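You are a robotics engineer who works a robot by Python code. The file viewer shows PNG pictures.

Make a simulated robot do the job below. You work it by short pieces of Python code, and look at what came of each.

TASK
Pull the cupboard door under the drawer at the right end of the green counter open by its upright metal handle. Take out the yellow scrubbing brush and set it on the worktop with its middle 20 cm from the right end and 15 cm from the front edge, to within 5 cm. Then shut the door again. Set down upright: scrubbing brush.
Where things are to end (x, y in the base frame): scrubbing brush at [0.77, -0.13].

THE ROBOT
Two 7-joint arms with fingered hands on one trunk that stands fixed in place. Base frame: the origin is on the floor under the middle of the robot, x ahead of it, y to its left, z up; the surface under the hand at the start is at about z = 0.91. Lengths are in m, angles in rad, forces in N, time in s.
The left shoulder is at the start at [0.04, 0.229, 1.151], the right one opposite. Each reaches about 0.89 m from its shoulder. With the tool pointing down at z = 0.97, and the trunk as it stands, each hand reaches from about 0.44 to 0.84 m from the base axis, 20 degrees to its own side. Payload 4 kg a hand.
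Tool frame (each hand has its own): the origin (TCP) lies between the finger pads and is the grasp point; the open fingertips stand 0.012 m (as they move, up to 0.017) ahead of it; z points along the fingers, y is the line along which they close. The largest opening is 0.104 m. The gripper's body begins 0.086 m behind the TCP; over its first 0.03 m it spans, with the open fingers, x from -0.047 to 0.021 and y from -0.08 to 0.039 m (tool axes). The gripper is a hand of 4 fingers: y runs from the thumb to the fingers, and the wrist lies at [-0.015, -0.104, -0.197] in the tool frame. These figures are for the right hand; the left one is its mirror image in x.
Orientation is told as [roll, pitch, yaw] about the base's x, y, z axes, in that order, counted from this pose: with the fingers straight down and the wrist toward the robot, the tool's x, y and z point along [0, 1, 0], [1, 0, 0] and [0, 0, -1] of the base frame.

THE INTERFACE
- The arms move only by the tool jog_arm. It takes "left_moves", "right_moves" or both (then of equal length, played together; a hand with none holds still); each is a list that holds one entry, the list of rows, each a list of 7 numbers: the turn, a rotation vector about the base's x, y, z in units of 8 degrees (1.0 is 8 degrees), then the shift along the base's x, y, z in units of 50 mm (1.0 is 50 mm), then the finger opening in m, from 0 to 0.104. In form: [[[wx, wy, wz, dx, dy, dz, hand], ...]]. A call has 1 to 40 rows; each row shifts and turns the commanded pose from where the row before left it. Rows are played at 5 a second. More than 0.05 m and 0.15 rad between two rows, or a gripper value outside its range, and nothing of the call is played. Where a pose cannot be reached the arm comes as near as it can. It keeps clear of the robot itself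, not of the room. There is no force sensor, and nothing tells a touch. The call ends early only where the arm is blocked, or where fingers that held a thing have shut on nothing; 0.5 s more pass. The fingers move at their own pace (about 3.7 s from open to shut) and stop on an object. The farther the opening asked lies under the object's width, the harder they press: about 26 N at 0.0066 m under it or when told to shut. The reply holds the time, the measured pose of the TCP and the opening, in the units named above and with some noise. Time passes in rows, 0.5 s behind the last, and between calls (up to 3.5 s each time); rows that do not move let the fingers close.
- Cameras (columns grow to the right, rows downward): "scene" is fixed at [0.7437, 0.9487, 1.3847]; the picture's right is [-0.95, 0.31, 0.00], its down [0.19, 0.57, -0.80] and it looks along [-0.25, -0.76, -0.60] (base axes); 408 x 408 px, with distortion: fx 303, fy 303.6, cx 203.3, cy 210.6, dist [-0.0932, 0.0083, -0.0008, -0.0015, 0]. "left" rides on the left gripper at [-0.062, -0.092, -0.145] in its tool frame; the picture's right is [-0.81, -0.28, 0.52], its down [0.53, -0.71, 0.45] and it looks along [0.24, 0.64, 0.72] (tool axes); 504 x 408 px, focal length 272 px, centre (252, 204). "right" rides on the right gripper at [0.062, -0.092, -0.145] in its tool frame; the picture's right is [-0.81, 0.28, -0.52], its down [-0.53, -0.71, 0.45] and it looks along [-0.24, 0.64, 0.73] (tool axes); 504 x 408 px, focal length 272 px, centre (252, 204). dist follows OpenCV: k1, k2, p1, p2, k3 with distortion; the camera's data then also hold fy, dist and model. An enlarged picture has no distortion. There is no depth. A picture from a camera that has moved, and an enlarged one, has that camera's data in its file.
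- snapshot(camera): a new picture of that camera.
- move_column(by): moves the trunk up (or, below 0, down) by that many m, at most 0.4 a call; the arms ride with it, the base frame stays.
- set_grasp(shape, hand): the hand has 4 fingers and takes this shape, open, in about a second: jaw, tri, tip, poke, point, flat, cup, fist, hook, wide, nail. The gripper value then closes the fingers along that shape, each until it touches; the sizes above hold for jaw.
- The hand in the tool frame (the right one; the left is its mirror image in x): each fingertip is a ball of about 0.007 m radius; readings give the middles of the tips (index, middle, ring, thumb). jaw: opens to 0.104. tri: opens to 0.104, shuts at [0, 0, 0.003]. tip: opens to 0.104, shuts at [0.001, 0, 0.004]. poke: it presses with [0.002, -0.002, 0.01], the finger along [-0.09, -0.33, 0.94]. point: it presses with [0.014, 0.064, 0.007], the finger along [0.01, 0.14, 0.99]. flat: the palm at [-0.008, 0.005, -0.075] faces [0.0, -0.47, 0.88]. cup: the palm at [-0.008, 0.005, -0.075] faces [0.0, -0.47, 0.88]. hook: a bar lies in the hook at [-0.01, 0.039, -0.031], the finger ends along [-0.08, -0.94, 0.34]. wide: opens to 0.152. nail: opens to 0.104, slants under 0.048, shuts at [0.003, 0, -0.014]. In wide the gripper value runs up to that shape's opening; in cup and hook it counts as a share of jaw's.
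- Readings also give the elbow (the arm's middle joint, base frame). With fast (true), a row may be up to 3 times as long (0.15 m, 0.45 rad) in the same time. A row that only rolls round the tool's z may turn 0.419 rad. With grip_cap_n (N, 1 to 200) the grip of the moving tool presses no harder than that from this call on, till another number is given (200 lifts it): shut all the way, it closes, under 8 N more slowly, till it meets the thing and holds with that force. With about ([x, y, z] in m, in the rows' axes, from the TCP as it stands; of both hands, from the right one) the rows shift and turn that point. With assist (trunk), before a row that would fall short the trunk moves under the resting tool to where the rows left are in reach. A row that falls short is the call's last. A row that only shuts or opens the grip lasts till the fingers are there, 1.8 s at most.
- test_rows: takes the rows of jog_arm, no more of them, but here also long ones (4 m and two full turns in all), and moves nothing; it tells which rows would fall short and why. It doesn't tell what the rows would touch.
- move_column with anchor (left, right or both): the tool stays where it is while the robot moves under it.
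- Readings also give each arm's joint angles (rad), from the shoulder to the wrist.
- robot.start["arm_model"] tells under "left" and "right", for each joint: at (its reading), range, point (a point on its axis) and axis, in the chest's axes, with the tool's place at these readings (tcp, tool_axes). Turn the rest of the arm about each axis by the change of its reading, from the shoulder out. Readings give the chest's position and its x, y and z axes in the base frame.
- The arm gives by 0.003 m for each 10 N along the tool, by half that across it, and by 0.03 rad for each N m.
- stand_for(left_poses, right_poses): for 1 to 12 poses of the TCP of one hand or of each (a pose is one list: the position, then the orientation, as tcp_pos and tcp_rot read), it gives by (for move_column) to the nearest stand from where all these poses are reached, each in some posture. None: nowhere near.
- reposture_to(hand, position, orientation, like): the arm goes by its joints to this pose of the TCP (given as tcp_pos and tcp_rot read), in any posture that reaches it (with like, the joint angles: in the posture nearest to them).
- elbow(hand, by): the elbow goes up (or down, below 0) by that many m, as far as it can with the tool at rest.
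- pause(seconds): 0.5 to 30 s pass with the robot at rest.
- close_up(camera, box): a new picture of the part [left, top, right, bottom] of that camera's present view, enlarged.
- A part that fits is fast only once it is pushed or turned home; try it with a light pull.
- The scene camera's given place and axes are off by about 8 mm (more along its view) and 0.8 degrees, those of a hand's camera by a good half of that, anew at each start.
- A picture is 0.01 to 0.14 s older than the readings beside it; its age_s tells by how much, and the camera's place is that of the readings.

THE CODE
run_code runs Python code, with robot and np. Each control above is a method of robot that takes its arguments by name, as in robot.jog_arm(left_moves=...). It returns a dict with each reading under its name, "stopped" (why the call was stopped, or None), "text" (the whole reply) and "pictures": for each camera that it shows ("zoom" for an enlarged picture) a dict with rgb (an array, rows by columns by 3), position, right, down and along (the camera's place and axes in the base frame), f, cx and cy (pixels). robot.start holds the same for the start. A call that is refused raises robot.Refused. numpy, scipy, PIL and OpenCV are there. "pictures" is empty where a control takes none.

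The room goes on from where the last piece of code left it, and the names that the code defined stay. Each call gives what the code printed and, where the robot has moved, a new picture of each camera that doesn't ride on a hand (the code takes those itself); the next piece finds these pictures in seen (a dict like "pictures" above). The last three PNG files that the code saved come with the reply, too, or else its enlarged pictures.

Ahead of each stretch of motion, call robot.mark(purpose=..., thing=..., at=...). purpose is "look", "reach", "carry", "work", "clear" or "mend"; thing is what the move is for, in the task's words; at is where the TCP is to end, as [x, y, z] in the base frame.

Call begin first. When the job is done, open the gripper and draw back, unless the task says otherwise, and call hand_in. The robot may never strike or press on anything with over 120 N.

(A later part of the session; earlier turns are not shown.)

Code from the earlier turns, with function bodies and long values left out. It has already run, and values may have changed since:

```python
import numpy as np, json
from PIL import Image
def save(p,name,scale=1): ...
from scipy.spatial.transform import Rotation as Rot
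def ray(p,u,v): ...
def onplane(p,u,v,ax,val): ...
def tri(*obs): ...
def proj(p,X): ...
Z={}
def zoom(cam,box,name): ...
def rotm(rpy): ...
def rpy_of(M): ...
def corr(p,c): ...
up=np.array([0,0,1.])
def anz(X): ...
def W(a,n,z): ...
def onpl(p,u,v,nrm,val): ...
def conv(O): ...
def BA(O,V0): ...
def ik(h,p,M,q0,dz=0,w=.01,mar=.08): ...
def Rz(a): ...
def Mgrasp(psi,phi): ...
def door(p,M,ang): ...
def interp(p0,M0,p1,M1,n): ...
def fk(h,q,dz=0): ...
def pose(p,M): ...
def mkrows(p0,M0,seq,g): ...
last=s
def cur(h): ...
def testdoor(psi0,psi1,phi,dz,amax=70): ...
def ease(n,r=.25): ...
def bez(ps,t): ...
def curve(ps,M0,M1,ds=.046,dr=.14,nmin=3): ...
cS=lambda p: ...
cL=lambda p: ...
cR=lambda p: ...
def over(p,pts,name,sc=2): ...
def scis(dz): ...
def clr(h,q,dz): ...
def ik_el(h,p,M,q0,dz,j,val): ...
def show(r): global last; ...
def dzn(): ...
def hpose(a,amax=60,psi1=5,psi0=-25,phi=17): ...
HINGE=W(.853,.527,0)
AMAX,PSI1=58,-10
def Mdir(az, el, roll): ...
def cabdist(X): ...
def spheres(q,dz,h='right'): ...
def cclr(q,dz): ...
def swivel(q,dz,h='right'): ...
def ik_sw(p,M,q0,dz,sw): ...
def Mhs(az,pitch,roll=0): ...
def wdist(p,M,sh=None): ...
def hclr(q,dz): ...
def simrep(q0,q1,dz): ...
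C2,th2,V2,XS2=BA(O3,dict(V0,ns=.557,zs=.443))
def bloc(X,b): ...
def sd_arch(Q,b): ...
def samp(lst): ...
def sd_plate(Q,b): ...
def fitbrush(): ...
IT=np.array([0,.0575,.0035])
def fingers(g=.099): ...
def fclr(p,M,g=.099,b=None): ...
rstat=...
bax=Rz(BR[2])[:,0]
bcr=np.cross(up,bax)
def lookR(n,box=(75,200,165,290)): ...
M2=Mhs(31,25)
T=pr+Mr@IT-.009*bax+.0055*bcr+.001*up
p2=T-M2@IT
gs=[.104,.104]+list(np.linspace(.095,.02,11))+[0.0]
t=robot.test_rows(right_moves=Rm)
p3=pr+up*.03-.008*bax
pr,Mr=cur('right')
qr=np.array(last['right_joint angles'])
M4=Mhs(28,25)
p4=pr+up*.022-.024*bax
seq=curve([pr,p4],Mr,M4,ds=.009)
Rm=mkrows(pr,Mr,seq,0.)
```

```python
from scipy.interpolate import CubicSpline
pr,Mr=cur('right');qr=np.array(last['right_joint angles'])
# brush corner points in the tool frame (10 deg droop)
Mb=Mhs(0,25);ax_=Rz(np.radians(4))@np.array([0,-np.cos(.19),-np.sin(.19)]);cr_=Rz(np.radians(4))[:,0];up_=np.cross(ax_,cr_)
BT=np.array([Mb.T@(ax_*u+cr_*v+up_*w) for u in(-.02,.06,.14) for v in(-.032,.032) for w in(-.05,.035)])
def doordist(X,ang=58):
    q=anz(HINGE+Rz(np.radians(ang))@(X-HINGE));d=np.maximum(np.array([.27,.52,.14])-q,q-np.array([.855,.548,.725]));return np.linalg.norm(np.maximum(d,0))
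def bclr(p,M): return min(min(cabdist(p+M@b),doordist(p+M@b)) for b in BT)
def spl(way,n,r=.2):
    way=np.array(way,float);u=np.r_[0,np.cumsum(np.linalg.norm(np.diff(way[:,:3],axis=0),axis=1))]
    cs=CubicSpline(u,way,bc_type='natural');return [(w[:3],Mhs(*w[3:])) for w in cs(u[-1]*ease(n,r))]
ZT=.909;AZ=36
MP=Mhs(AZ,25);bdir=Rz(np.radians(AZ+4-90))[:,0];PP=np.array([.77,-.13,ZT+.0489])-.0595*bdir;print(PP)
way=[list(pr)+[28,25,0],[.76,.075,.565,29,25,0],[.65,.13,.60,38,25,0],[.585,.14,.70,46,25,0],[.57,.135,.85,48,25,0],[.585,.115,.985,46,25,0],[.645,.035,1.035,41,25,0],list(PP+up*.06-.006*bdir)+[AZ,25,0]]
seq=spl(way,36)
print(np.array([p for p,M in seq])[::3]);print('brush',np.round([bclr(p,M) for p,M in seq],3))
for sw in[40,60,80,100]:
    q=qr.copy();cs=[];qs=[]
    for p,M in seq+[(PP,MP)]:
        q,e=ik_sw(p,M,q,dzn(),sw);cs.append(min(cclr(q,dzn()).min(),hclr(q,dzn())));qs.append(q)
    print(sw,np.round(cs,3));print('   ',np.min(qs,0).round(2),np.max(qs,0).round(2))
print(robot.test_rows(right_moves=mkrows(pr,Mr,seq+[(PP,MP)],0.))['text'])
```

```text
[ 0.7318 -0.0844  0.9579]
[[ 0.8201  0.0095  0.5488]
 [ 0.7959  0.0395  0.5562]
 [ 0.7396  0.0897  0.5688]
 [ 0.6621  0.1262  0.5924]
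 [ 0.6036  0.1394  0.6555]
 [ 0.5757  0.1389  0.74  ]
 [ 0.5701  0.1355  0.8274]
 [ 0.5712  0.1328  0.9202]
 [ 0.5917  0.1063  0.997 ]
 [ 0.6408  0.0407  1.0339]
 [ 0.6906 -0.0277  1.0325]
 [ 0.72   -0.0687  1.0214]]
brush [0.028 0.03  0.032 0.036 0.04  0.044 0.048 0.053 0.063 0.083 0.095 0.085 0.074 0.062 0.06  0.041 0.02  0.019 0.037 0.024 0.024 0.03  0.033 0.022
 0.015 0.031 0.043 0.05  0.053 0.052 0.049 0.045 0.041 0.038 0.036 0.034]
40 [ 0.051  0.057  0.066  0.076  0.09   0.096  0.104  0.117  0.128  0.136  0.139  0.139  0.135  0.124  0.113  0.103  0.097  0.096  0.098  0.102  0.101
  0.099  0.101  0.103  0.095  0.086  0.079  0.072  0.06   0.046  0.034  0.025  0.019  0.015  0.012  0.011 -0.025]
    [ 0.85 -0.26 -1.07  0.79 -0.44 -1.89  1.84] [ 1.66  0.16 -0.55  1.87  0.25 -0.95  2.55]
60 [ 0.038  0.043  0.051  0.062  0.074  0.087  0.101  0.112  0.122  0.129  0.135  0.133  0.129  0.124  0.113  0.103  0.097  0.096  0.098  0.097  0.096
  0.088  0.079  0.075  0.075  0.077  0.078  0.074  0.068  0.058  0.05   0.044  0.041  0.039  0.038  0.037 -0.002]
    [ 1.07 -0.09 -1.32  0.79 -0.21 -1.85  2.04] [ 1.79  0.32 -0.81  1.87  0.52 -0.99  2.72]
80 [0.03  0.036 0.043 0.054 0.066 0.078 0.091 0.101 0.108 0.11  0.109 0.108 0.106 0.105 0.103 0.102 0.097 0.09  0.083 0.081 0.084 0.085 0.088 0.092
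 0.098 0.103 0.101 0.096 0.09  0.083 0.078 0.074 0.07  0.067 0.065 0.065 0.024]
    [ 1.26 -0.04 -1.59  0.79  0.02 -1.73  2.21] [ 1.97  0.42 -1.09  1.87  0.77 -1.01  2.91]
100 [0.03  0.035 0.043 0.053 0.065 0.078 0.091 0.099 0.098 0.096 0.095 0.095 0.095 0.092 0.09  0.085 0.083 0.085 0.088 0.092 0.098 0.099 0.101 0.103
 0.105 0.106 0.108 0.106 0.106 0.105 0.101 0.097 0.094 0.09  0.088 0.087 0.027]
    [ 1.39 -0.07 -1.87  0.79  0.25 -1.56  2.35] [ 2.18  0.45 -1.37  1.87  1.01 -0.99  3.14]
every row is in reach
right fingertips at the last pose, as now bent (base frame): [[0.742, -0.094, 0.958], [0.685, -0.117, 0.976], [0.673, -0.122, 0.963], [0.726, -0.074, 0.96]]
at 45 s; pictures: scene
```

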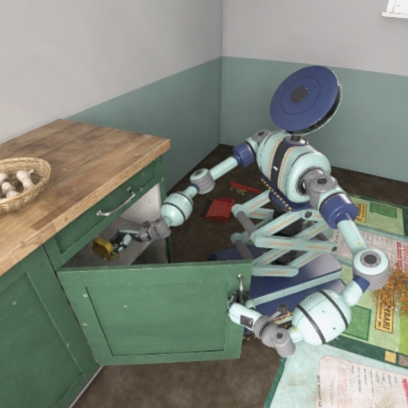

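```python
AZ=17
MP=Mhs(AZ,25);bdir=Rz(np.radians(AZ+4-90))[:,0];PP=np.array([.77,-.13,ZT+.0489])-.0595*bdir;print(PP)
way=[list(pr)+[28,25,0],[.755,.078,.567,29,25,0],[.635,.14,.60,40,25,0],[.565,.155,.70,48,25,0],[.548,.152,.85,50,25,0],[.565,.135,.99,46,25,0],[.65,.045,1.042,30,25,0],list(PP+up*.055-.006*bdir)+[AZ,25,0]]
seq=spl(way,40,.22)
print('brush',np.round([bclr(p,M) for p,M in seq],3))
for sw in[40,70,100]:
    q=qr.copy();cs=[];qs=[]
    for p,M in seq+[(PP,MP)]:
        q,e=ik_sw(p,M,q,dzn(),sw);cs.append(min(cclr(q,dzn()).min(),hclr(q,dzn())));qs.append(q)
    print(sw,np.round(cs,3));print('   ',np.min(qs,0).round(2),np.max(qs,0).round(2))
print(robot.test_rows(right_moves=mkrows(pr,Mr,seq[1:]+[(PP,MP)],0.))['text'])
```

```text
[ 0.7487 -0.0745  0.9579]
brush [0.028 0.03  0.032 0.035 0.039 0.042 0.046 0.05  0.054 0.063 0.084 0.105 0.1   0.094 0.086 0.083 0.069 0.052 0.045 0.047 0.057 0.051 0.051 0.056
 0.06  0.051 0.039 0.037 0.046 0.054 0.058 0.058 0.055 0.051 0.046 0.041 0.037 0.033 0.031 0.029]
40 [ 0.051  0.056  0.063  0.072  0.083  0.093  0.097  0.107  0.121  0.133  0.144  0.15   0.154  0.154  0.147  0.139  0.133  0.126  0.123  0.123  0.126
  0.129  0.129  0.128  0.126  0.116  0.108  0.101  0.096  0.091  0.087  0.083  0.079  0.068  0.058  0.049  0.041  0.035  0.03   0.028 -0.008]
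    [ 0.84 -0.32 -1.09  0.79 -0.44 -1.92  1.9 ] [ 1.71 -0.04 -0.54  1.89 -0.01 -0.95  2.55]
70 [ 0.033  0.038  0.044  0.052  0.063  0.074  0.086  0.098  0.108  0.118  0.123  0.122  0.12   0.118  0.114  0.11   0.106  0.103  0.1    0.097  0.095
  0.091  0.082  0.076  0.075  0.077  0.08   0.084  0.087  0.089  0.091  0.092  0.085  0.077  0.067  0.059  0.052  0.046  0.043  0.04  -0.005]
    [ 1.17 -0.07 -1.47  0.79 -0.1  -1.84  2.24] [ 1.9   0.15 -0.93  1.89  0.46 -1.    2.81]
100 [0.03  0.034 0.04  0.049 0.059 0.071 0.083 0.094 0.099 0.098 0.097 0.096 0.095 0.095 0.091 0.087 0.086 0.087 0.09  0.094 0.098 0.102 0.108 0.115
 0.122 0.13  0.129 0.125 0.121 0.12  0.116 0.111 0.108 0.103 0.098 0.091 0.084 0.079 0.076 0.074 0.027]
    [ 1.39 -0.07 -1.87  0.79  0.25 -1.62  2.48] [ 2.16  0.21 -1.33  1.89  0.88 -0.99  3.14]
every row is in reach
right fingertips at the last pose, as now bent (base frame): [[0.755, -0.086, 0.958], [0.693, -0.09, 0.976], [0.68, -0.09, 0.963], [0.747, -0.063, 0.96]]
at 45 s; pictures: scene
```

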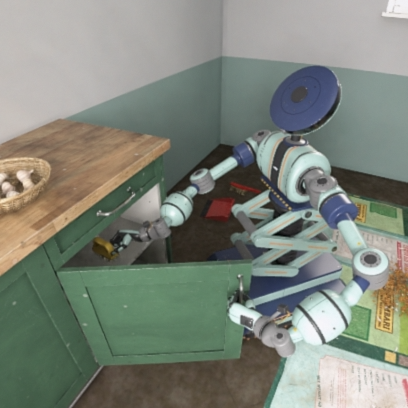

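```python
for AZ in[-4,0,4,8]:
    MP=Mhs(AZ,25);bdir=Rz(np.radians(AZ+4-90))[:,0];PP=np.array([.77,-.13,ZT+.0489])-.0595*bdir
    out=[]
    for sw in[40,60,80,100]:
        q,e=ik_sw(PP,MP,np.array([1.8,0,-1.2,1.2,.1,-1.4,2.4]),dzn(),sw);c=cclr(q,dzn())
        q2,e=ik_sw(PP-.04*MP[:,2],MP,q,dzn(),sw);out.append((sw,float(c.min().round(3)),int(c.argmin()),float(cclr(q2,dzn()).min().round(3))))
    print(AZ,round(wdist(PP,MP),3),out,q.round(2))
```

```text
-4 0.651 [(40, 0.038, 12, 0.053), (60, 0.038, 12, 0.049), (80, 0.038, 12, 0.055), (100, 0.038, 12, 0.055)] [ 1.99 -0.18 -1.57  0.54  0.61 -1.64  2.57]
0 0.636 [(40, 0.032, 2, 0.042), (60, 0.028, 2, 0.038), (80, 0.034, 2, 0.046), (100, 0.038, 12, 0.055)] [ 2.   -0.08 -1.57  0.75  0.64 -1.65  2.6 ]
4 0.622 [(40, 0.022, 2, 0.032), (60, 0.017, 2, 0.028), (80, 0.025, 2, 0.038), (100, 0.038, 12, 0.055)] [ 2.01  0.01 -1.57  0.89  0.67 -1.64  2.61]
8 0.608 [(40, 0.012, 2, 0.023), (60, 0.008, 2, 0.019), (80, 0.017, 2, 0.031), (100, 0.037, 2, 0.054)] [ 2.02  0.08 -1.57  1.    0.69 -1.62  2.61]
at 45 s; pictures: none, as the robot has not moved
```

```python
AZ=0
MP=Mhs(AZ,25);bdir=Rz(np.radians(AZ+4-90))[:,0];PP=np.array([.77,-.13,ZT+.0489])-.0595*bdir
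way=[list(pr)+[28,25,0],[.755,.078,.567,29,25,0],[.635,.14,.60,40,25,0],[.565,.155,.70,48,25,0],[.548,.152,.85,50,25,0],[.565,.135,.992,45,25,0],[.655,.045,1.042,22,25,0],list(PP+up*.055-.006*bdir)+[AZ,25,0]]
seq=spl(way,40,.22);bm=min(bclr(p,M) for p,M in seq);cm=9
for sw in[40,70,100]:
    q=qr.copy()
    for p,M in seq:
        q,e=ik_sw(p,M,q,dzn(),sw);cm=min(cm,cclr(q,dzn()).min(),hclr(q,dzn()))
Rm=mkrows(pr,Mr,seq,0.);t=robot.test_rows(right_moves=Rm);print(bm,cm,t['text'])
if t['text'].startswith('every') and bm>.025 and cm>.025:
    robot.mark(purpose='carry',thing='yellow scrubbing brush',at=[float(v) for v in PP])
    show(robot.jog_arm(right_moves=Rm));rstat();lookR('14',(50,75,200,205));save(Z['R14'],'R14.png',2)
```

```text
0.028230746231899084 0.02958688065729491 right hand would fall short: row 39 (row 39: the arm is stretched; short by 0.005 m and 0.017 rad; the last pose is in reach with the trunk moved by 0.05 m; with assist the robot looks for a place from which the rows are in reach)
right fingertips at the last pose, as now bent (base frame): [[0.769, -0.078, 1.013], [0.709, -0.063, 1.031], [0.696, -0.06, 1.018], [0.767, -0.053, 1.015]]
at 45 s; pictures: scene
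```

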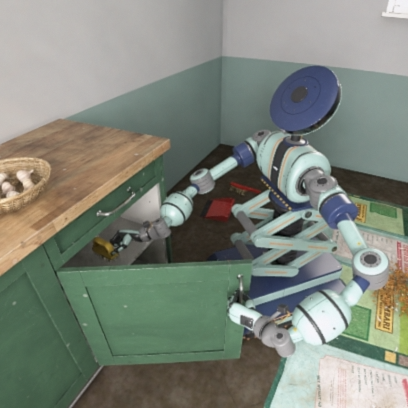

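```python
way[-1]=list(PP+up*.056-.008*bdir-[.018,0,0])+[AZ+1,25,0]
seq=spl(way,40,.22);bm=min(bclr(p,M) for p,M in seq);print(max(wdist(p,M) for p,M in seq))
Rm=mkrows(pr,Mr,seq,0.);t=robot.test_rows(right_moves=Rm);print(bm,t['text'])
if t['text'].startswith('every') and bm>.025:
    robot.mark(purpose='carry',thing='yellow scrubbing brush',at=[float(v) for v in PP])
    show(robot.jog_arm(right_moves=Rm));rstat();lookR('14',(50,75,200,205));save(Z['R14'],'R14.png',2)
```

```text
0.6444423670775645
0.028216695621198162 every row is in reach
right fingertips at the last pose, as now bent (base frame): [[0.75, -0.076, 1.014], [0.69, -0.062, 1.032], [0.677, -0.06, 1.019], [0.749, -0.051, 1.016]]
stopped None t 53.5 trunk [0.0, 0.507] [0.0115, -0.0039, 0.7953]
left [0.4426, 0.3969, 0.6047] [-1.275, 0.003, -0.383] 0.0002 q [1.225, 1.414, -1.6, 1.339, -0.112, 1.299, 2.62] elbow [0.1199, 0.5645, 0.7645]
right [0.7468, -0.0639, 1.0153] [1.133, 0.0, -1.556] 0.015 q [2.093, -0.124, -1.541, 0.648, 0.684, -1.653, 2.496] elbow [0.3338, -0.1565, 0.9667]
swivel 101 clr [0.108 0.098 0.093 0.096 0.106 0.125 0.164 0.158 0.121 0.128 0.203 0.102 0.094] lift 0.205 [[0.0008, 0.0128, 0.0036], [-0.0074, -0.003, -0.0592], [-0.0247, -0.005, -0.0655], [0.0025, -0.0117, 0.0018]]
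at 53 s; pictures: scene, r.png, s.png, R14.png
```

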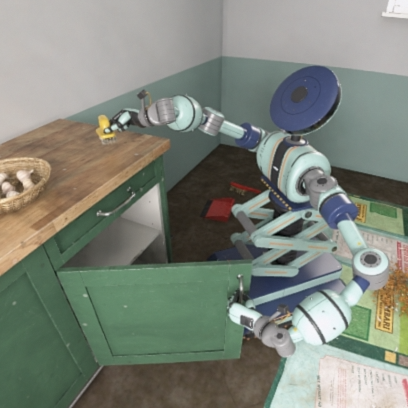

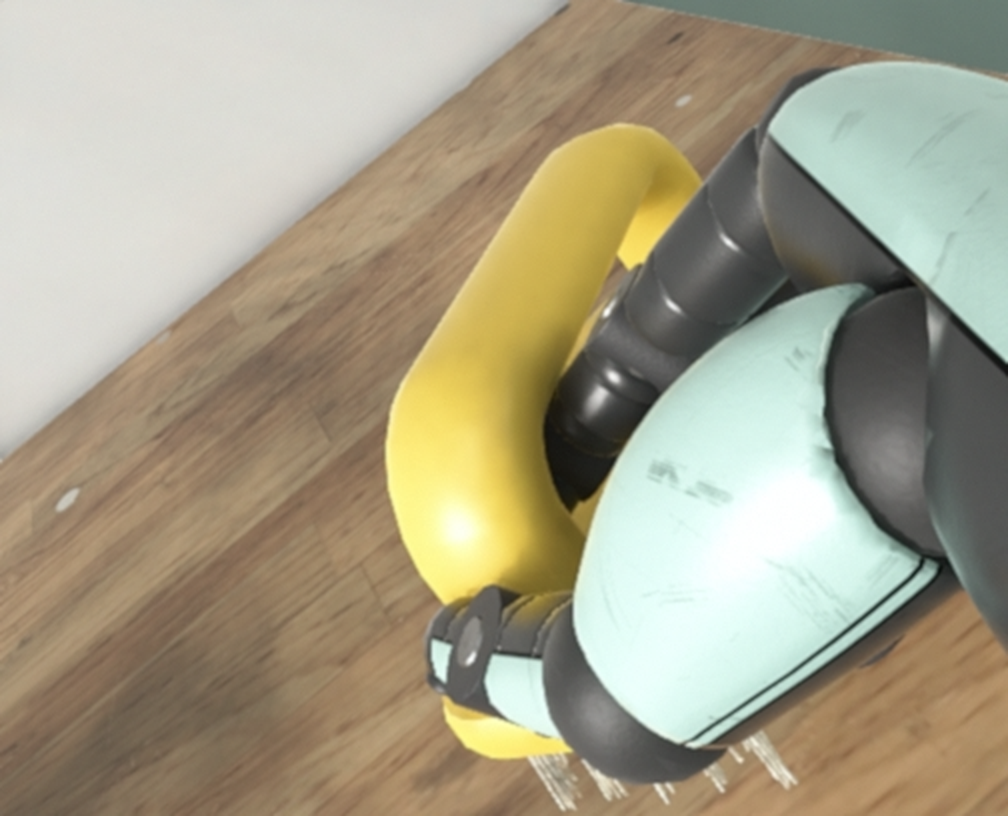

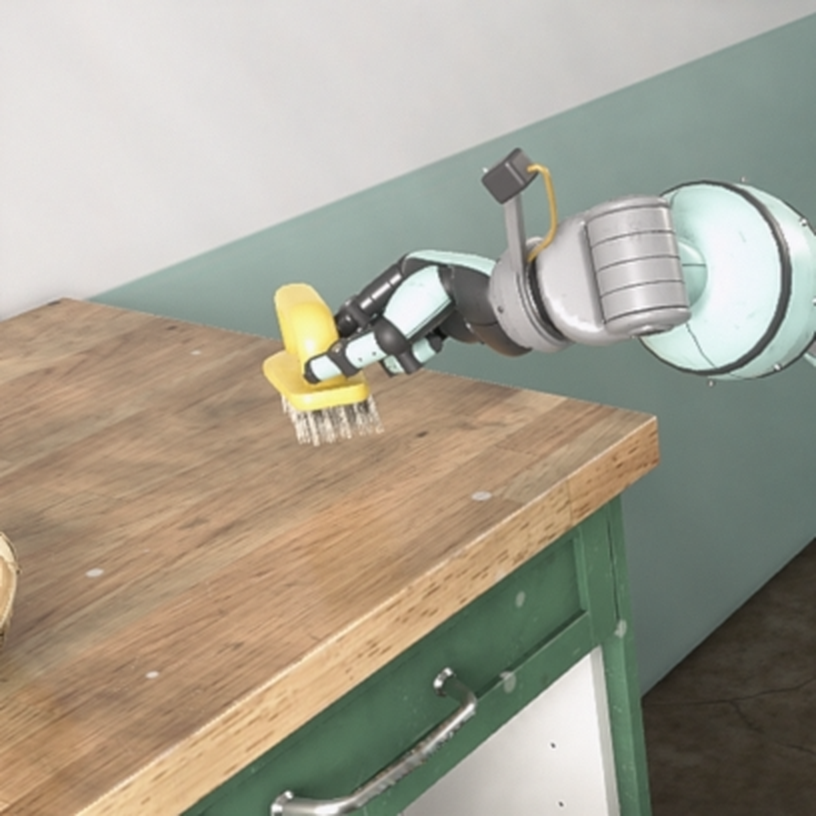

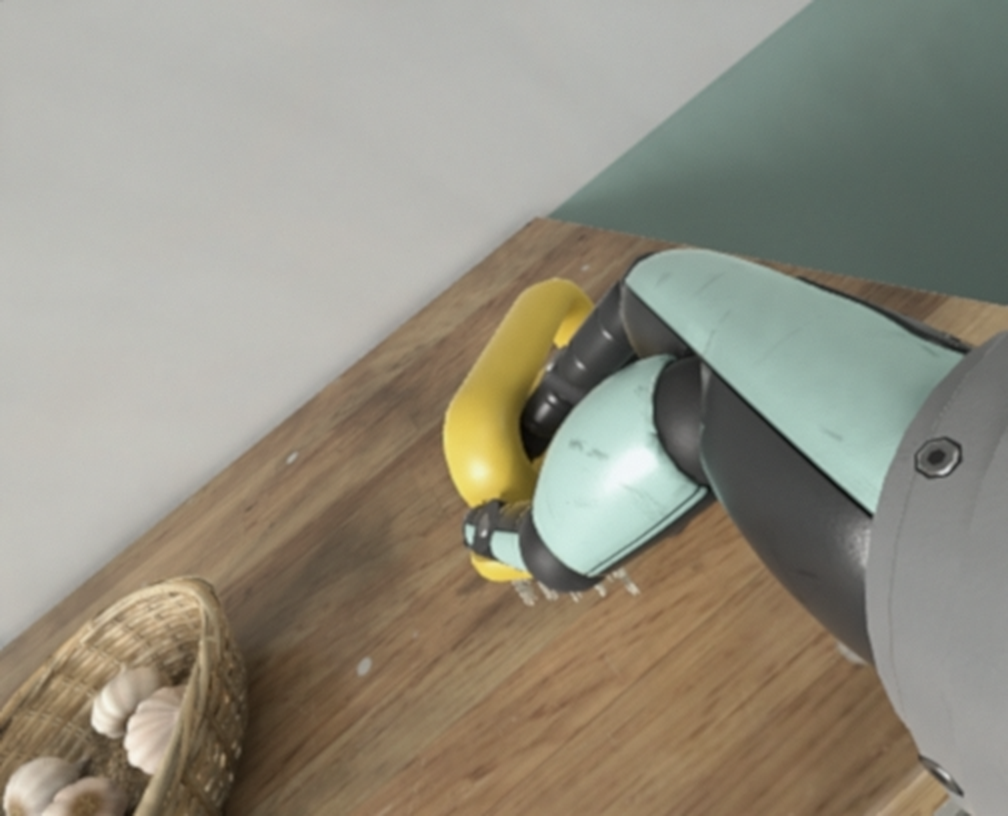

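```python
pr,Mr=cur('right')
pa=PP+up*.028-.005*bdir
seq=[(bez([pr,pa+up*.012,pa],t),MP) for t in(.15,.4,.7,1)]+[(pa+(PP-pa)*t,MP) for t in(.22,.44,.64,.8,.92,1)]
Rm=mkrows(pr,Mr,seq,0.);t=robot.test_rows(right_moves=Rm);print(t['text'],PP)
if t['text'].startswith('every'):
    robot.mark(purpose='carry',thing='yellow scrubbing brush',at=[float(v) for v in PP])
    show(robot.jog_arm(right_moves=Rm));rstat();lookR('15',(72,105,142,175))
```

```text
every row is in reach
right fingertips at the last pose, as now bent (base frame): [[0.769, -0.083, 0.957], [0.709, -0.067, 0.975], [0.697, -0.065, 0.962], [0.769, -0.058, 0.958]] [ 0.7658 -0.0706  0.9579]
stopped None t 55.9 trunk [0.0, 0.507] [0.0112, -0.004, 0.7953]
left [0.4425, 0.3969, 0.6047] [-1.273, 0.003, -0.383] 0.0002 q [1.225, 1.412, -1.6, 1.339, -0.112, 1.299, 2.62] elbow [0.1199, 0.5645, 0.7645]
right [0.7656, -0.0709, 0.959] [1.144, -0.002, -1.569] 0.015 q [1.991, -0.073, -1.557, 0.752, 0.623, -1.655, 2.601] elbow [0.3512, -0.1715, 0.9365]
swivel 99 clr [0.064 0.051 0.045 0.047 0.055 0.072 0.108 0.099 0.098 0.067 0.143 0.043 0.036] lift 0.201 [[0.0013, 0.0126, 0.0027], [-0.0074, -0.003, -0.0592], [-0.0247, -0.005, -0.0655], [0.0003, -0.0121, 0.0019]]
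at 56 s; pictures: scene, r.png, s.png
```

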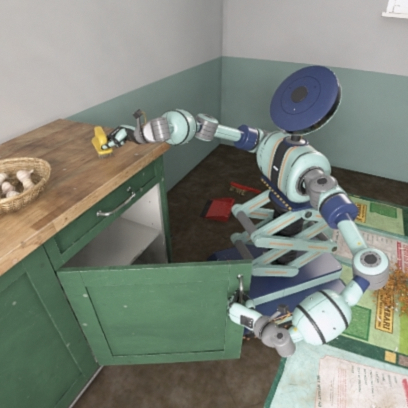

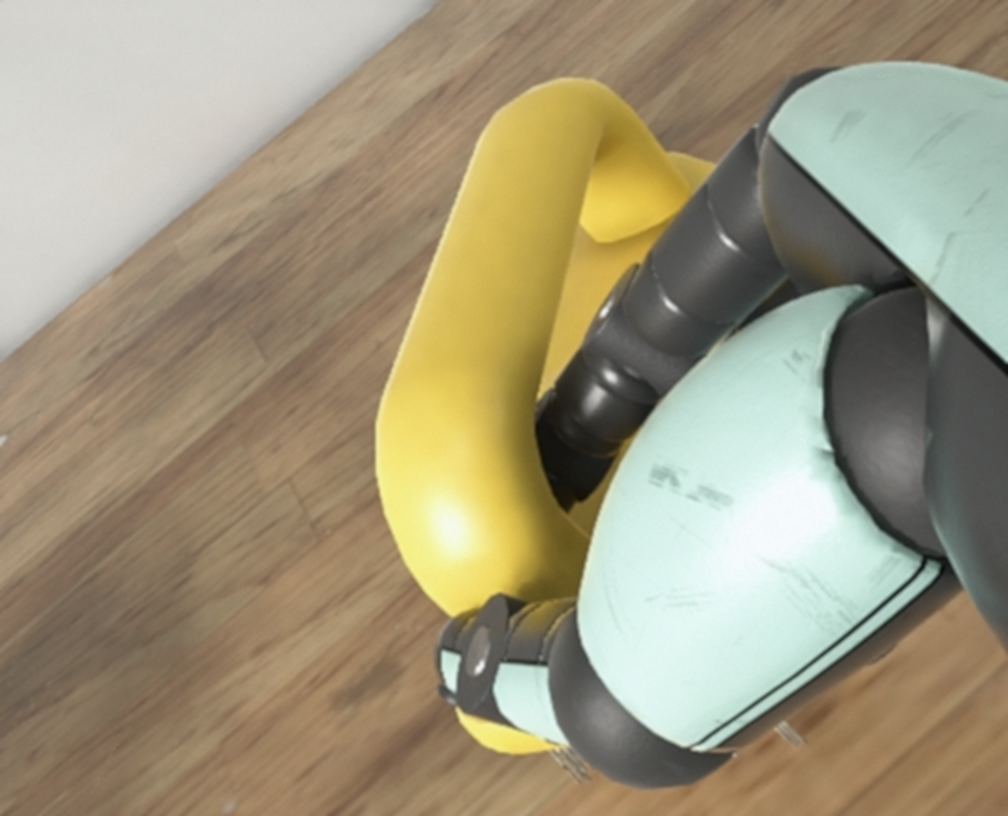

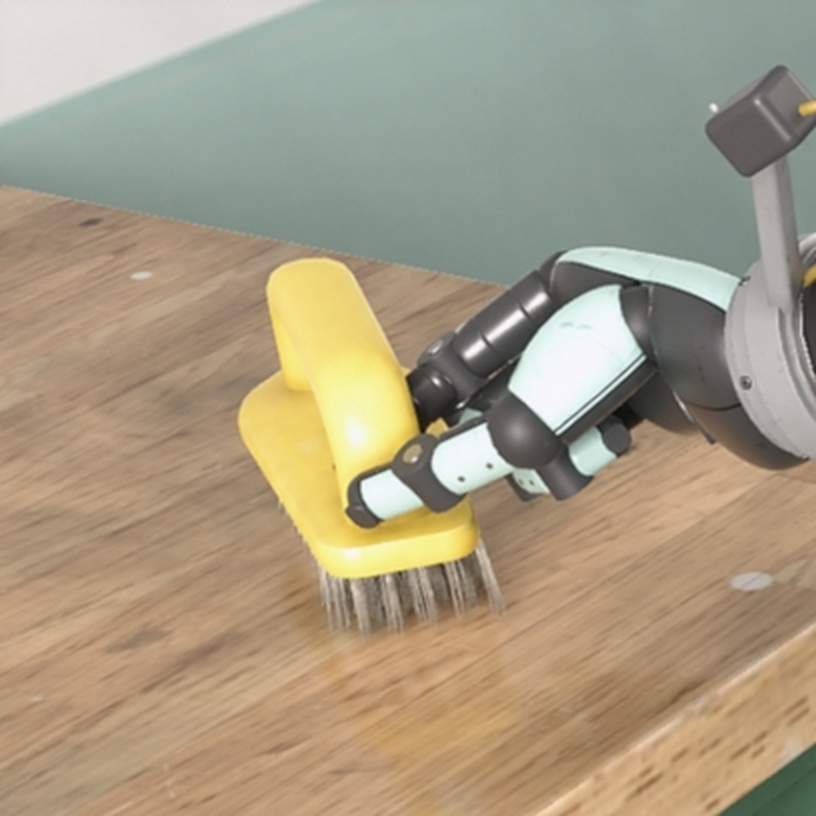

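```python
pr,Mr=cur('right')
bk=-Mhs(0,20)[:,2]
pe=np.array([.60,-.085,1.06])
seq=[(pr,Mr)]*2+[(pr+bk*d,Mr) for d in(.005,.015,.03,.05)]
p5=seq[-1][0];rv=Rot.from_matrix(Mhs(18,25)@Mr.T).as_rotvec()
seq+=[(p5+(pe-p5)*t,Rot.from_rotvec(rv*t).as_matrix()@Mr) for t in(.18,.4,.62,.8,.93,1)]
gs=[.03]+[.05]*(len(seq)-1)
Rm=mkrows(pr,Mr,seq,gs);t=robot.test_rows(right_moves=Rm);print(t['text'])
qr=np.array(last['right_joint angles']);print([[round(cclr(ik_sw(p,M,qr,dzn(),sw)[0],dzn()).min(),3) for p,M in seq[5::2]] for sw in(70,100)])
if t['text'].startswith('every'):
    robot.mark(purpose='clear',thing='yellow scrubbing brush',at=[float(v) for v in pe])
    show(robot.jog_arm(right_moves=Rm));rstat();lookR('16',(72,105,142,175));save(Z['R16'],'R16.png',2)
```

```text
every row is in reach
right fingertips at the last pose, as now bent (base frame): [[0.608, -0.095, 1.059], [0.546, -0.099, 1.076], [0.533, -0.101, 1.063], [0.598, -0.071, 1.057]]
[[np.float64(0.041), np.float64(0.057), np.float64(0.091), np.float64(0.113)], [np.float64(0.055), np.float64(0.089), np.float64(0.123), np.float64(0.141)]]
stopped None t 60.9 trunk [0.0, 0.507] [0.0114, -0.004, 0.7957]
left [0.4426, 0.3968, 0.6048] [-1.275, 0.003, -0.383] 0.0002 q [1.223, 1.412, -1.6, 1.337, -0.112, 1.299, 2.618] elbow [0.1196, 0.5641, 0.7694]
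right [0.598, -0.0853, 1.0571] [1.13, 0.004, -1.255] 0.0488 q [2.182, 0.337, -1.326, 1.56, 0.855, -1.908, 2.55] elbow [0.3092, -0.3153, 0.9952]
swivel 95 clr [0.187 0.161 0.153 0.153 0.162 0.181 0.226 0.23  0.204 0.197 0.27  0.162 0.138] lift 0.226 [[-0.0004, 0.032, 0.0037], [-0.0089, -0.0039, -0.0474], [-0.0248, -0.0072, -0.0572], [0.0004, -0.0332, 0.0036]]
at 61 s; pictures: scene, r.png, s.png, R16.png
```

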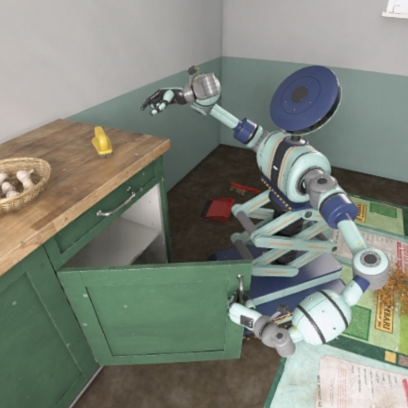

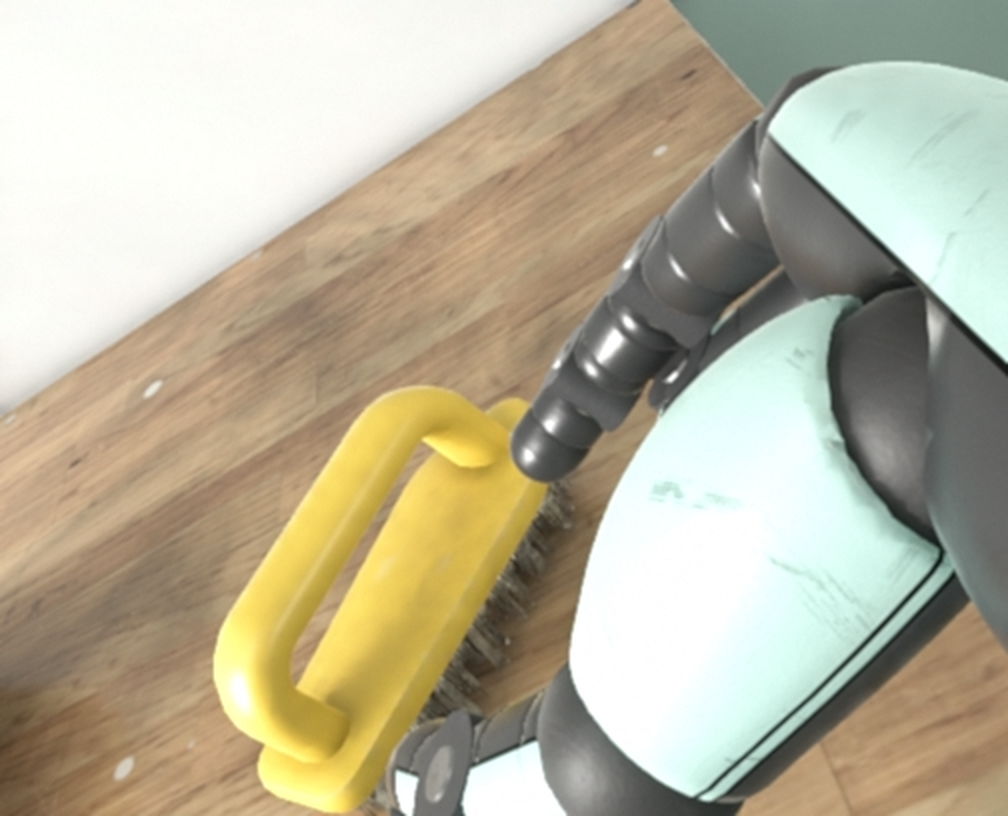

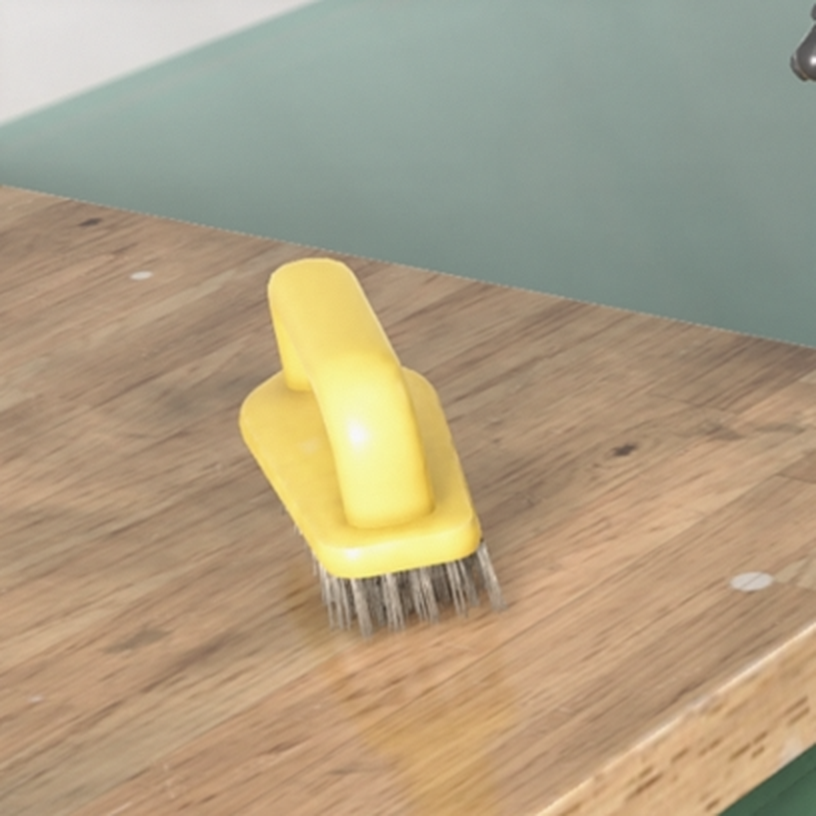

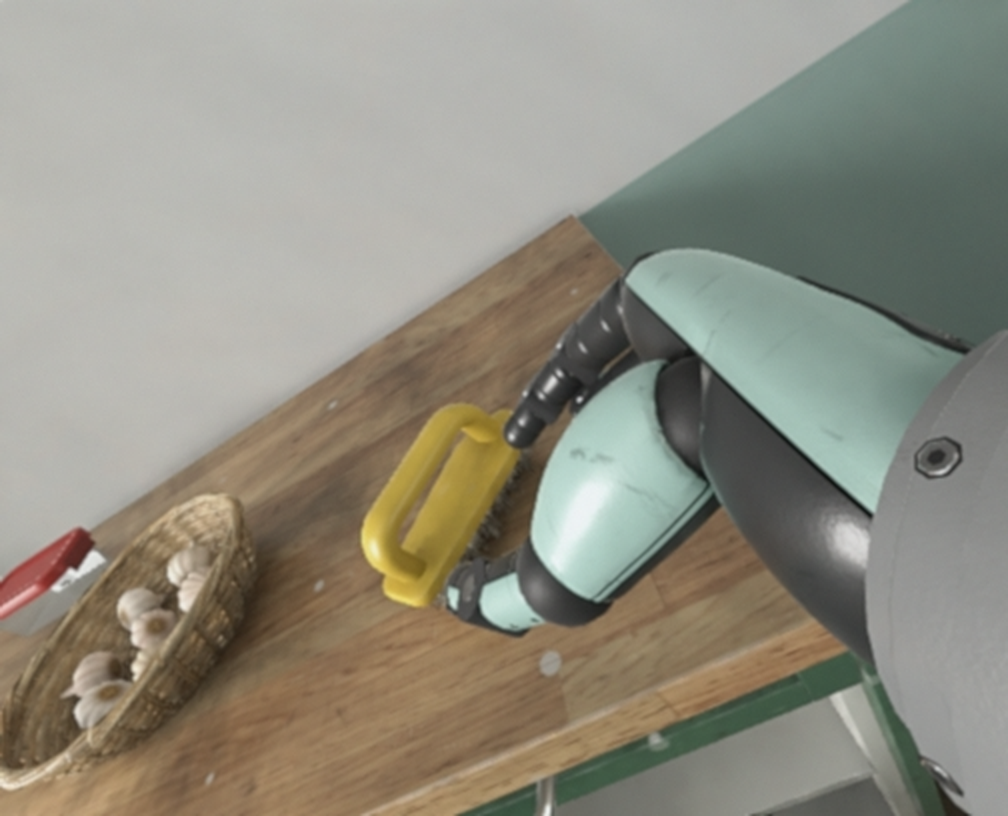

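```python
r16=cR(Z['r16']);f1=onplane(r16,312/2,732/2,2,ZT+.0345);f2=onplane(r16,487/2,443/2,2,ZT+.0345);mid=(f1+f2)/2
print(f1,f2,mid,'from end/front',(mid-XS2['corner'])@np.array([np.cos(th2),np.sin(th2),0]),(mid-XS2['corner'])@np.array([np.sin(th2),-np.cos(th2),0]))
angs=AMAX*(1-ease(32,.35))
seq=[hpose(a,AMAX,PSI1) for a in angs]
Lm=mkrows(*hpose(AMAX,AMAX,PSI1),seq,0.0)
t=robot.test_rows(left_moves=Lm);print(t['text'],seq[-1][0])
if t['text'].startswith('every') and np.linalg.norm(mid[:2]-[.77,-.13])<.025:
    robot.mark(purpose='work',thing='cupboard door, shut by its handle',at=[float(v) for v in seq[-1][0]])
    show(robot.jog_arm(left_moves=Lm));print(last['left_fingertips'])
    L7=robot.snapshot(camera='left')['pictures']['left'];over(cL(L7),[XS2[k] for k in('h1','h2','dtr')],'L7.png')
    zoom('scene',[140,170,208,238],'sc');over(cS(Z['sc']),[XS2[k] for k in('h1','h2','dtr')],'sc.png')
```

```text
[ 0.7717 -0.0767  0.9435] [ 0.7806 -0.197   0.9435] [ 0.7761 -0.1368  0.9435] from end/front 0.19903678182845064 0.1650934733946574
every row is in reach
left fingertips at the last pose, as now bent (base frame): [[0.563, -0.131, 0.61], [0.558, -0.126, 0.595], [0.559, -0.116, 0.58], [0.557, -0.128, 0.604]] [ 0.5599 -0.1258  0.6052]
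stopped None t 67.7 trunk [0.0, 0.507] [0.0112, -0.0045, 0.7958]
left [0.5571, -0.1278, 0.6058] [-1.274, -0.003, 0.358] 0.0002 q [0.855, 0.34, -1.216, 1.929, -0.129, -0.956, 2.442] elbow [0.2958, 0.3173, 0.5863]
right [0.6001, -0.0855, 1.0582] [1.132, 0.005, -1.255] 0.0488 q [2.183, 0.337, -1.326, 1.559, 0.855, -1.908, 2.55] elbow [0.3092, -0.3153, 0.9952]
[[-0.0033, 0.0023, 0.0023], [0.0082, -0.0007, 0.0024], [0.0267, 0.006, -0.0012], [0.0014, -0.0056, 0.0011]]
sc (408, 408, 3) {'position': array([0.7437, 0.9487, 1.3847]), 'right': array([-0.9499,  0.3126,  0.    ]), 'down': array([ 0.1882,  0.572 , -0.7984]), 'along': array([-0.2496, -0.7584, -0.6021]), 'f': 1811.5, 'cx': 379.9, 'cy': 243.3, 'age_s': 0.116}
at 68 s; pictures: scene, L7.png, sc.png
```

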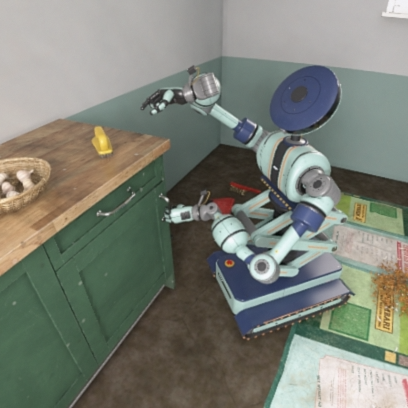

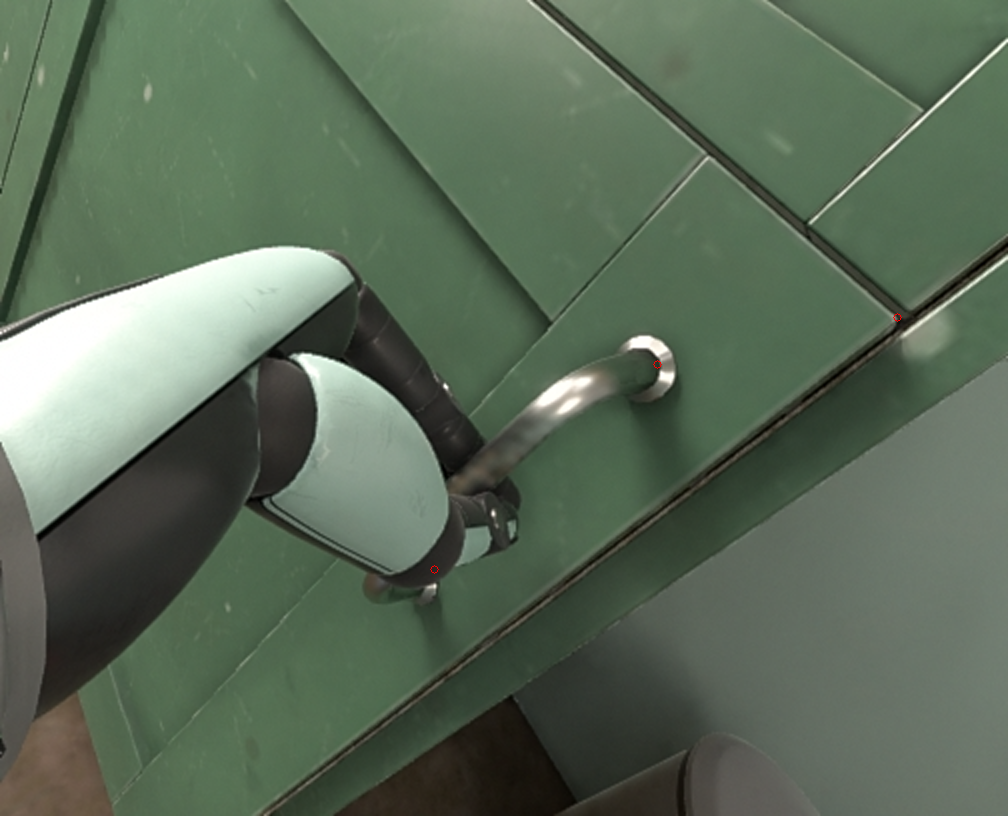

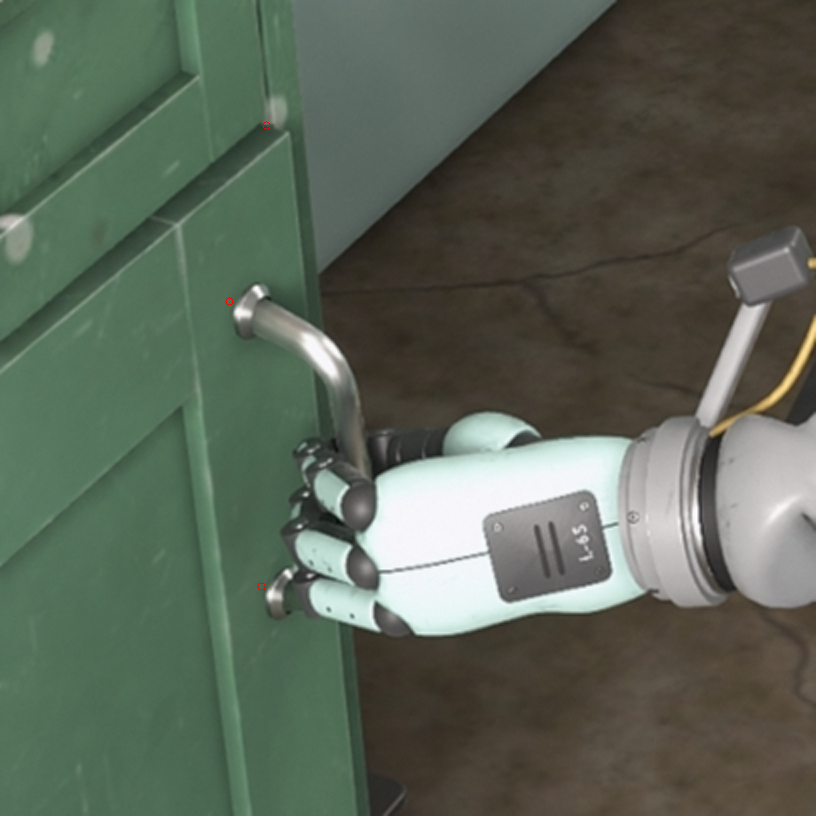

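```python
a2=np.array([np.cos(th2),np.sin(th2),0]);n2=np.array([np.sin(th2),-np.cos(th2),0])
X=onpl(cS(Z['sc']),288/2,132/2,a2,V2['ar']);print('ajar',V2['nd']-X@n2)
pl,Ml=cur('left')
seq=[(pl+n2*d,Ml) for d in(.003,.007,.0095,.0105)]
robot.mark(purpose='work',thing='cupboard door, shut by its handle',at=[float(v) for v in seq[-1][0]])
show(robot.jog_arm(left_moves=mkrows(pl,Ml,seq,0.)));print(last['left_fingertips'])
L7=robot.snapshot(camera='left')['pictures']['left'];over(cL(L7),[XS2[k] for k in('h1','h2','dtr')],'L7.png')
zoom('scene',[140,170,208,238],'sc');over(cS(Z['sc']),[XS2[k] for k in('h1','h2','dtr')],'sc.png')
```

```text
ajar 0.008716096167941334
stopped None t 68.7 trunk [0.0, 0.507] [0.0111, -0.0044, 0.7958]
left [0.5632, -0.1356, 0.6064] [-1.278, -0.004, 0.355] 0.0002 q [0.86, 0.316, -1.215, 1.894, -0.131, -0.946, 2.438] elbow [0.3029, 0.3084, 0.5866]
right [0.5999, -0.0853, 1.0584] [1.132, 0.004, -1.255] 0.0488 q [2.183, 0.337, -1.326, 1.559, 0.855, -1.908, 2.55] elbow [0.3092, -0.3153, 0.9952]
[[-0.0064, 0.0011, 0.0026], [0.0082, -0.0007, 0.0024], [0.0267, 0.006, -0.0012], [-0.0005, -0.0054, 0.0019]]
sc (408, 408, 3) {'position': array([0.7437, 0.9487, 1.3847]), 'right': array([-0.9499,  0.3126,  0.    ]), 'down': array([ 0.1882,  0.572 , -0.7984]), 'along': array([-0.2496, -0.7584, -0.6021]), 'f': 1811.5, 'cx': 379.9, 'cy': 243.3, 'age_s': 0.103}
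at 69 s; pictures: scene, L7.png, sc.png
```

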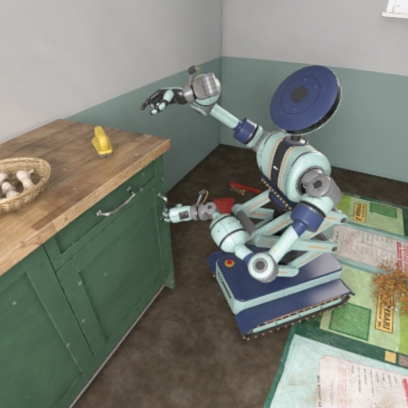

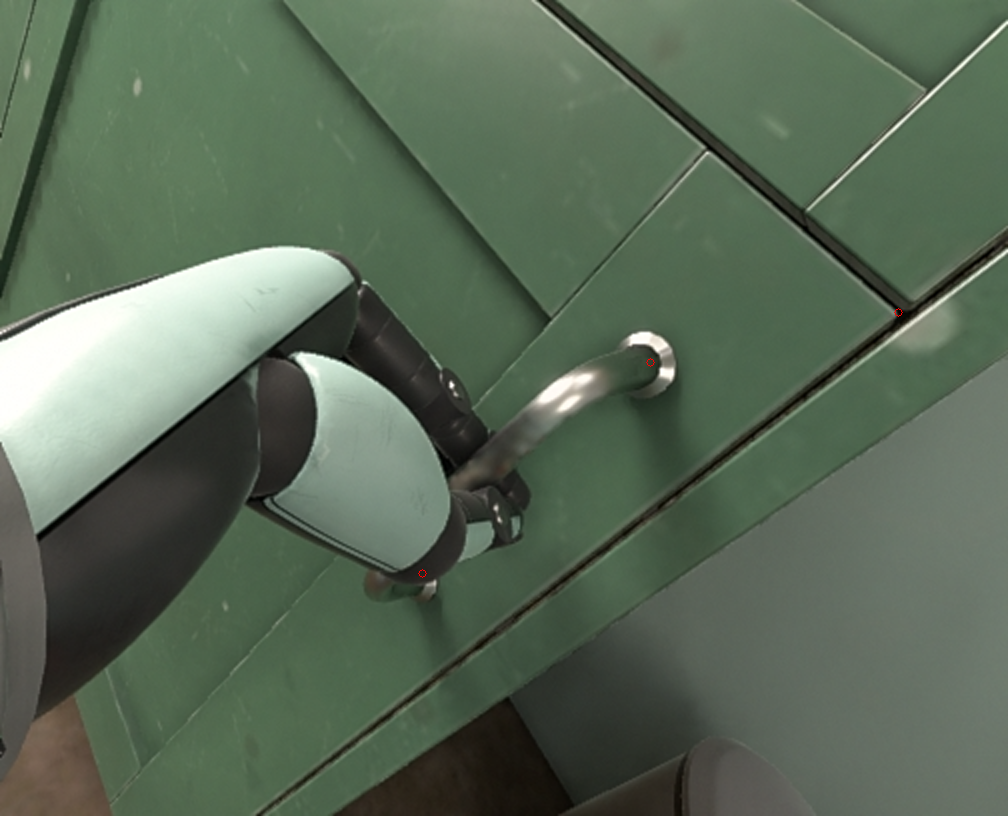

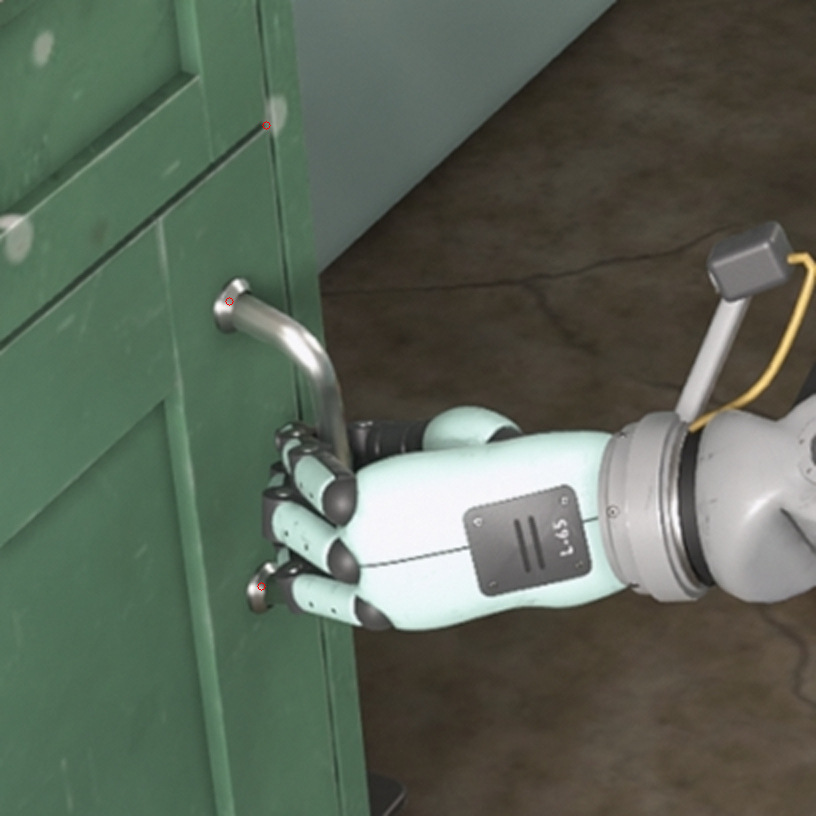

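```python
pl,Ml=cur('left');bk=-Ml[:,2]
seq=[(pl,Ml)]*3+[(pl+bk*d,Ml) for d in(.005,.015,.035,.065)]
p5=seq[-1][0];pe=pl+bk*.2+np.array([.0,0,.02])
seq+=[(p5+(pe-p5)*t,Ml) for t in(.27,.55,.78,.93,1)]
gs=[.028]*3+[.032,.036,.042,.048,.054,.06,.066,.072,.08]
Lm=mkrows(pl,Ml,seq,gs);t=robot.test_rows(left_moves=Lm);print(t['text'],pe)
if t['text'].startswith('every'):
    robot.mark(purpose='clear',thing='upright metal handle of the cupboard door',at=[float(v) for v in pe])
    show(robot.jog_arm(left_moves=Lm))
    L8=robot.snapshot(camera='left')['pictures']['left'];over(cL(L8),[XS2[k] for k in('h1','h2','dtr')],'L7.png')
    zoom('scene',[125,160,193,228],'a2');zoom('scene',[20,120,200,300],'bb2')
    Image.fromarray(np.vstack([np.hstack([Z['a']['rgb'],Z['a2']['rgb']]),np.hstack([Z['b']['rgb'],Z['bb2']['rgb']])]).astype(np.uint8)).save('cmp.png')
```

```text
every row is in reach
left fingertips at the last pose, as now bent (base frame): [[0.502, 0.042, 0.688], [0.499, 0.045, 0.675], [0.502, 0.056, 0.658], [0.496, 0.042, 0.683]] [0.4964 0.0439 0.6841]
stopped None t 72.8 trunk [0.0, 0.507] [0.0115, -0.0042, 0.7953]
left [0.5005, 0.0468, 0.6842] [-1.273, 0.001, 0.361] 0.0777 q [0.888, 0.929, -1.065, 2.412, 0.178, -0.918, 2.456] elbow [0.2285, 0.4894, 0.6628]
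right [0.6005, -0.085, 1.058] [1.13, 0.004, -1.255] 0.0488 q [2.183, 0.337, -1.326, 1.557, 0.855, -1.908, 2.548] elbow [0.3092, -0.3153, 0.9952]
a2 (408, 408, 3) {'position': array([0.7437, 0.9487, 1.3847]), 'right': array([-0.9499,  0.3126,  0.    ]), 'down': array([ 0.1882,  0.572 , -0.7984]), 'along': array([-0.2496, -0.7584, -0.6021]), 'f': 1801.8, 'cx': 469.0, 'cy': 303.2, 'age_s': 0.085}
bb2 (408, 408, 3) {'position': array([0.7437, 0.9487, 1.3847]), 'right': array([-0.9499,  0.3126,  0.    ]), 'down': array([ 0.1882,  0.572 , -0.7984]), 'along': array([-0.2496, -0.7584, -0.6021]), 'f': 658.1, 'cx': 415.1, 'cy': 204.9, 'age_s': 0.085}
at 73 s; pictures: scene, a2.png, bb2.png, cmp.png
```

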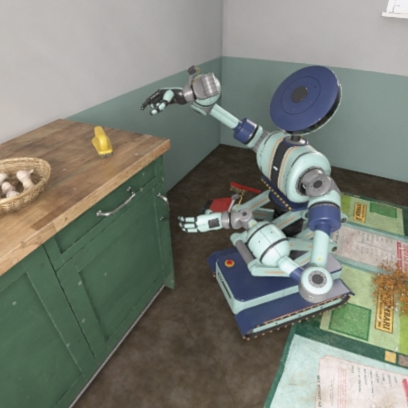

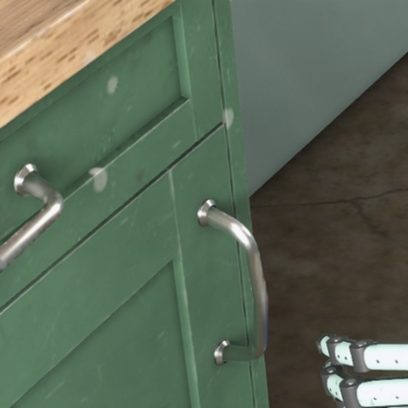

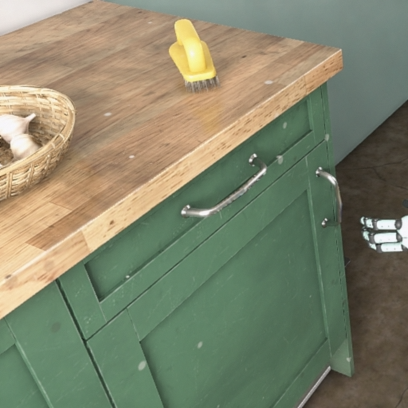

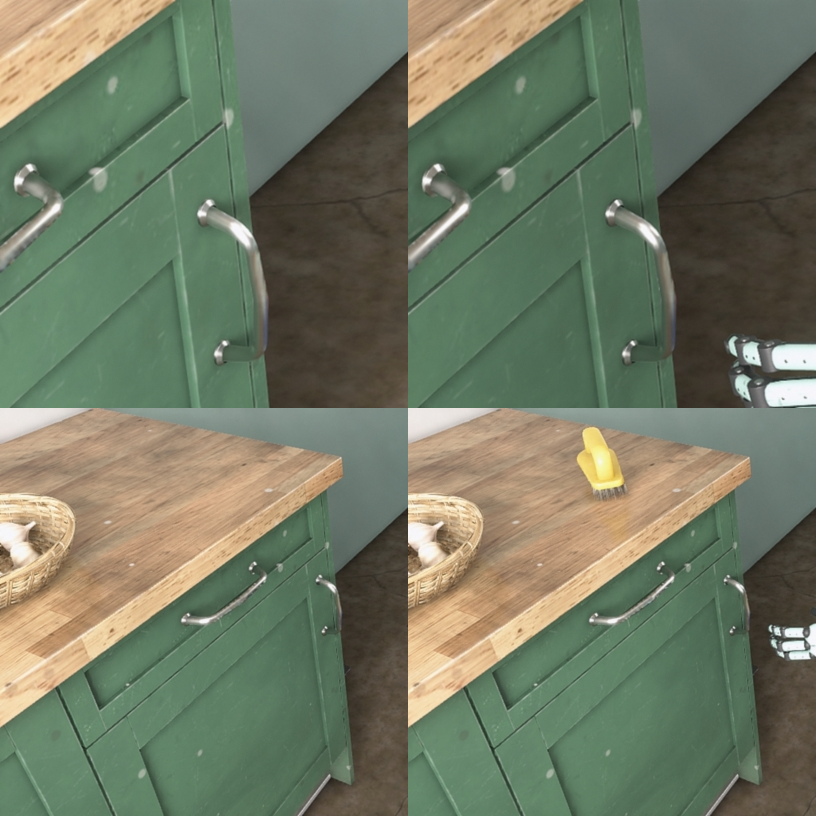

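Request:
hand_in()

```text
Handed in.
```

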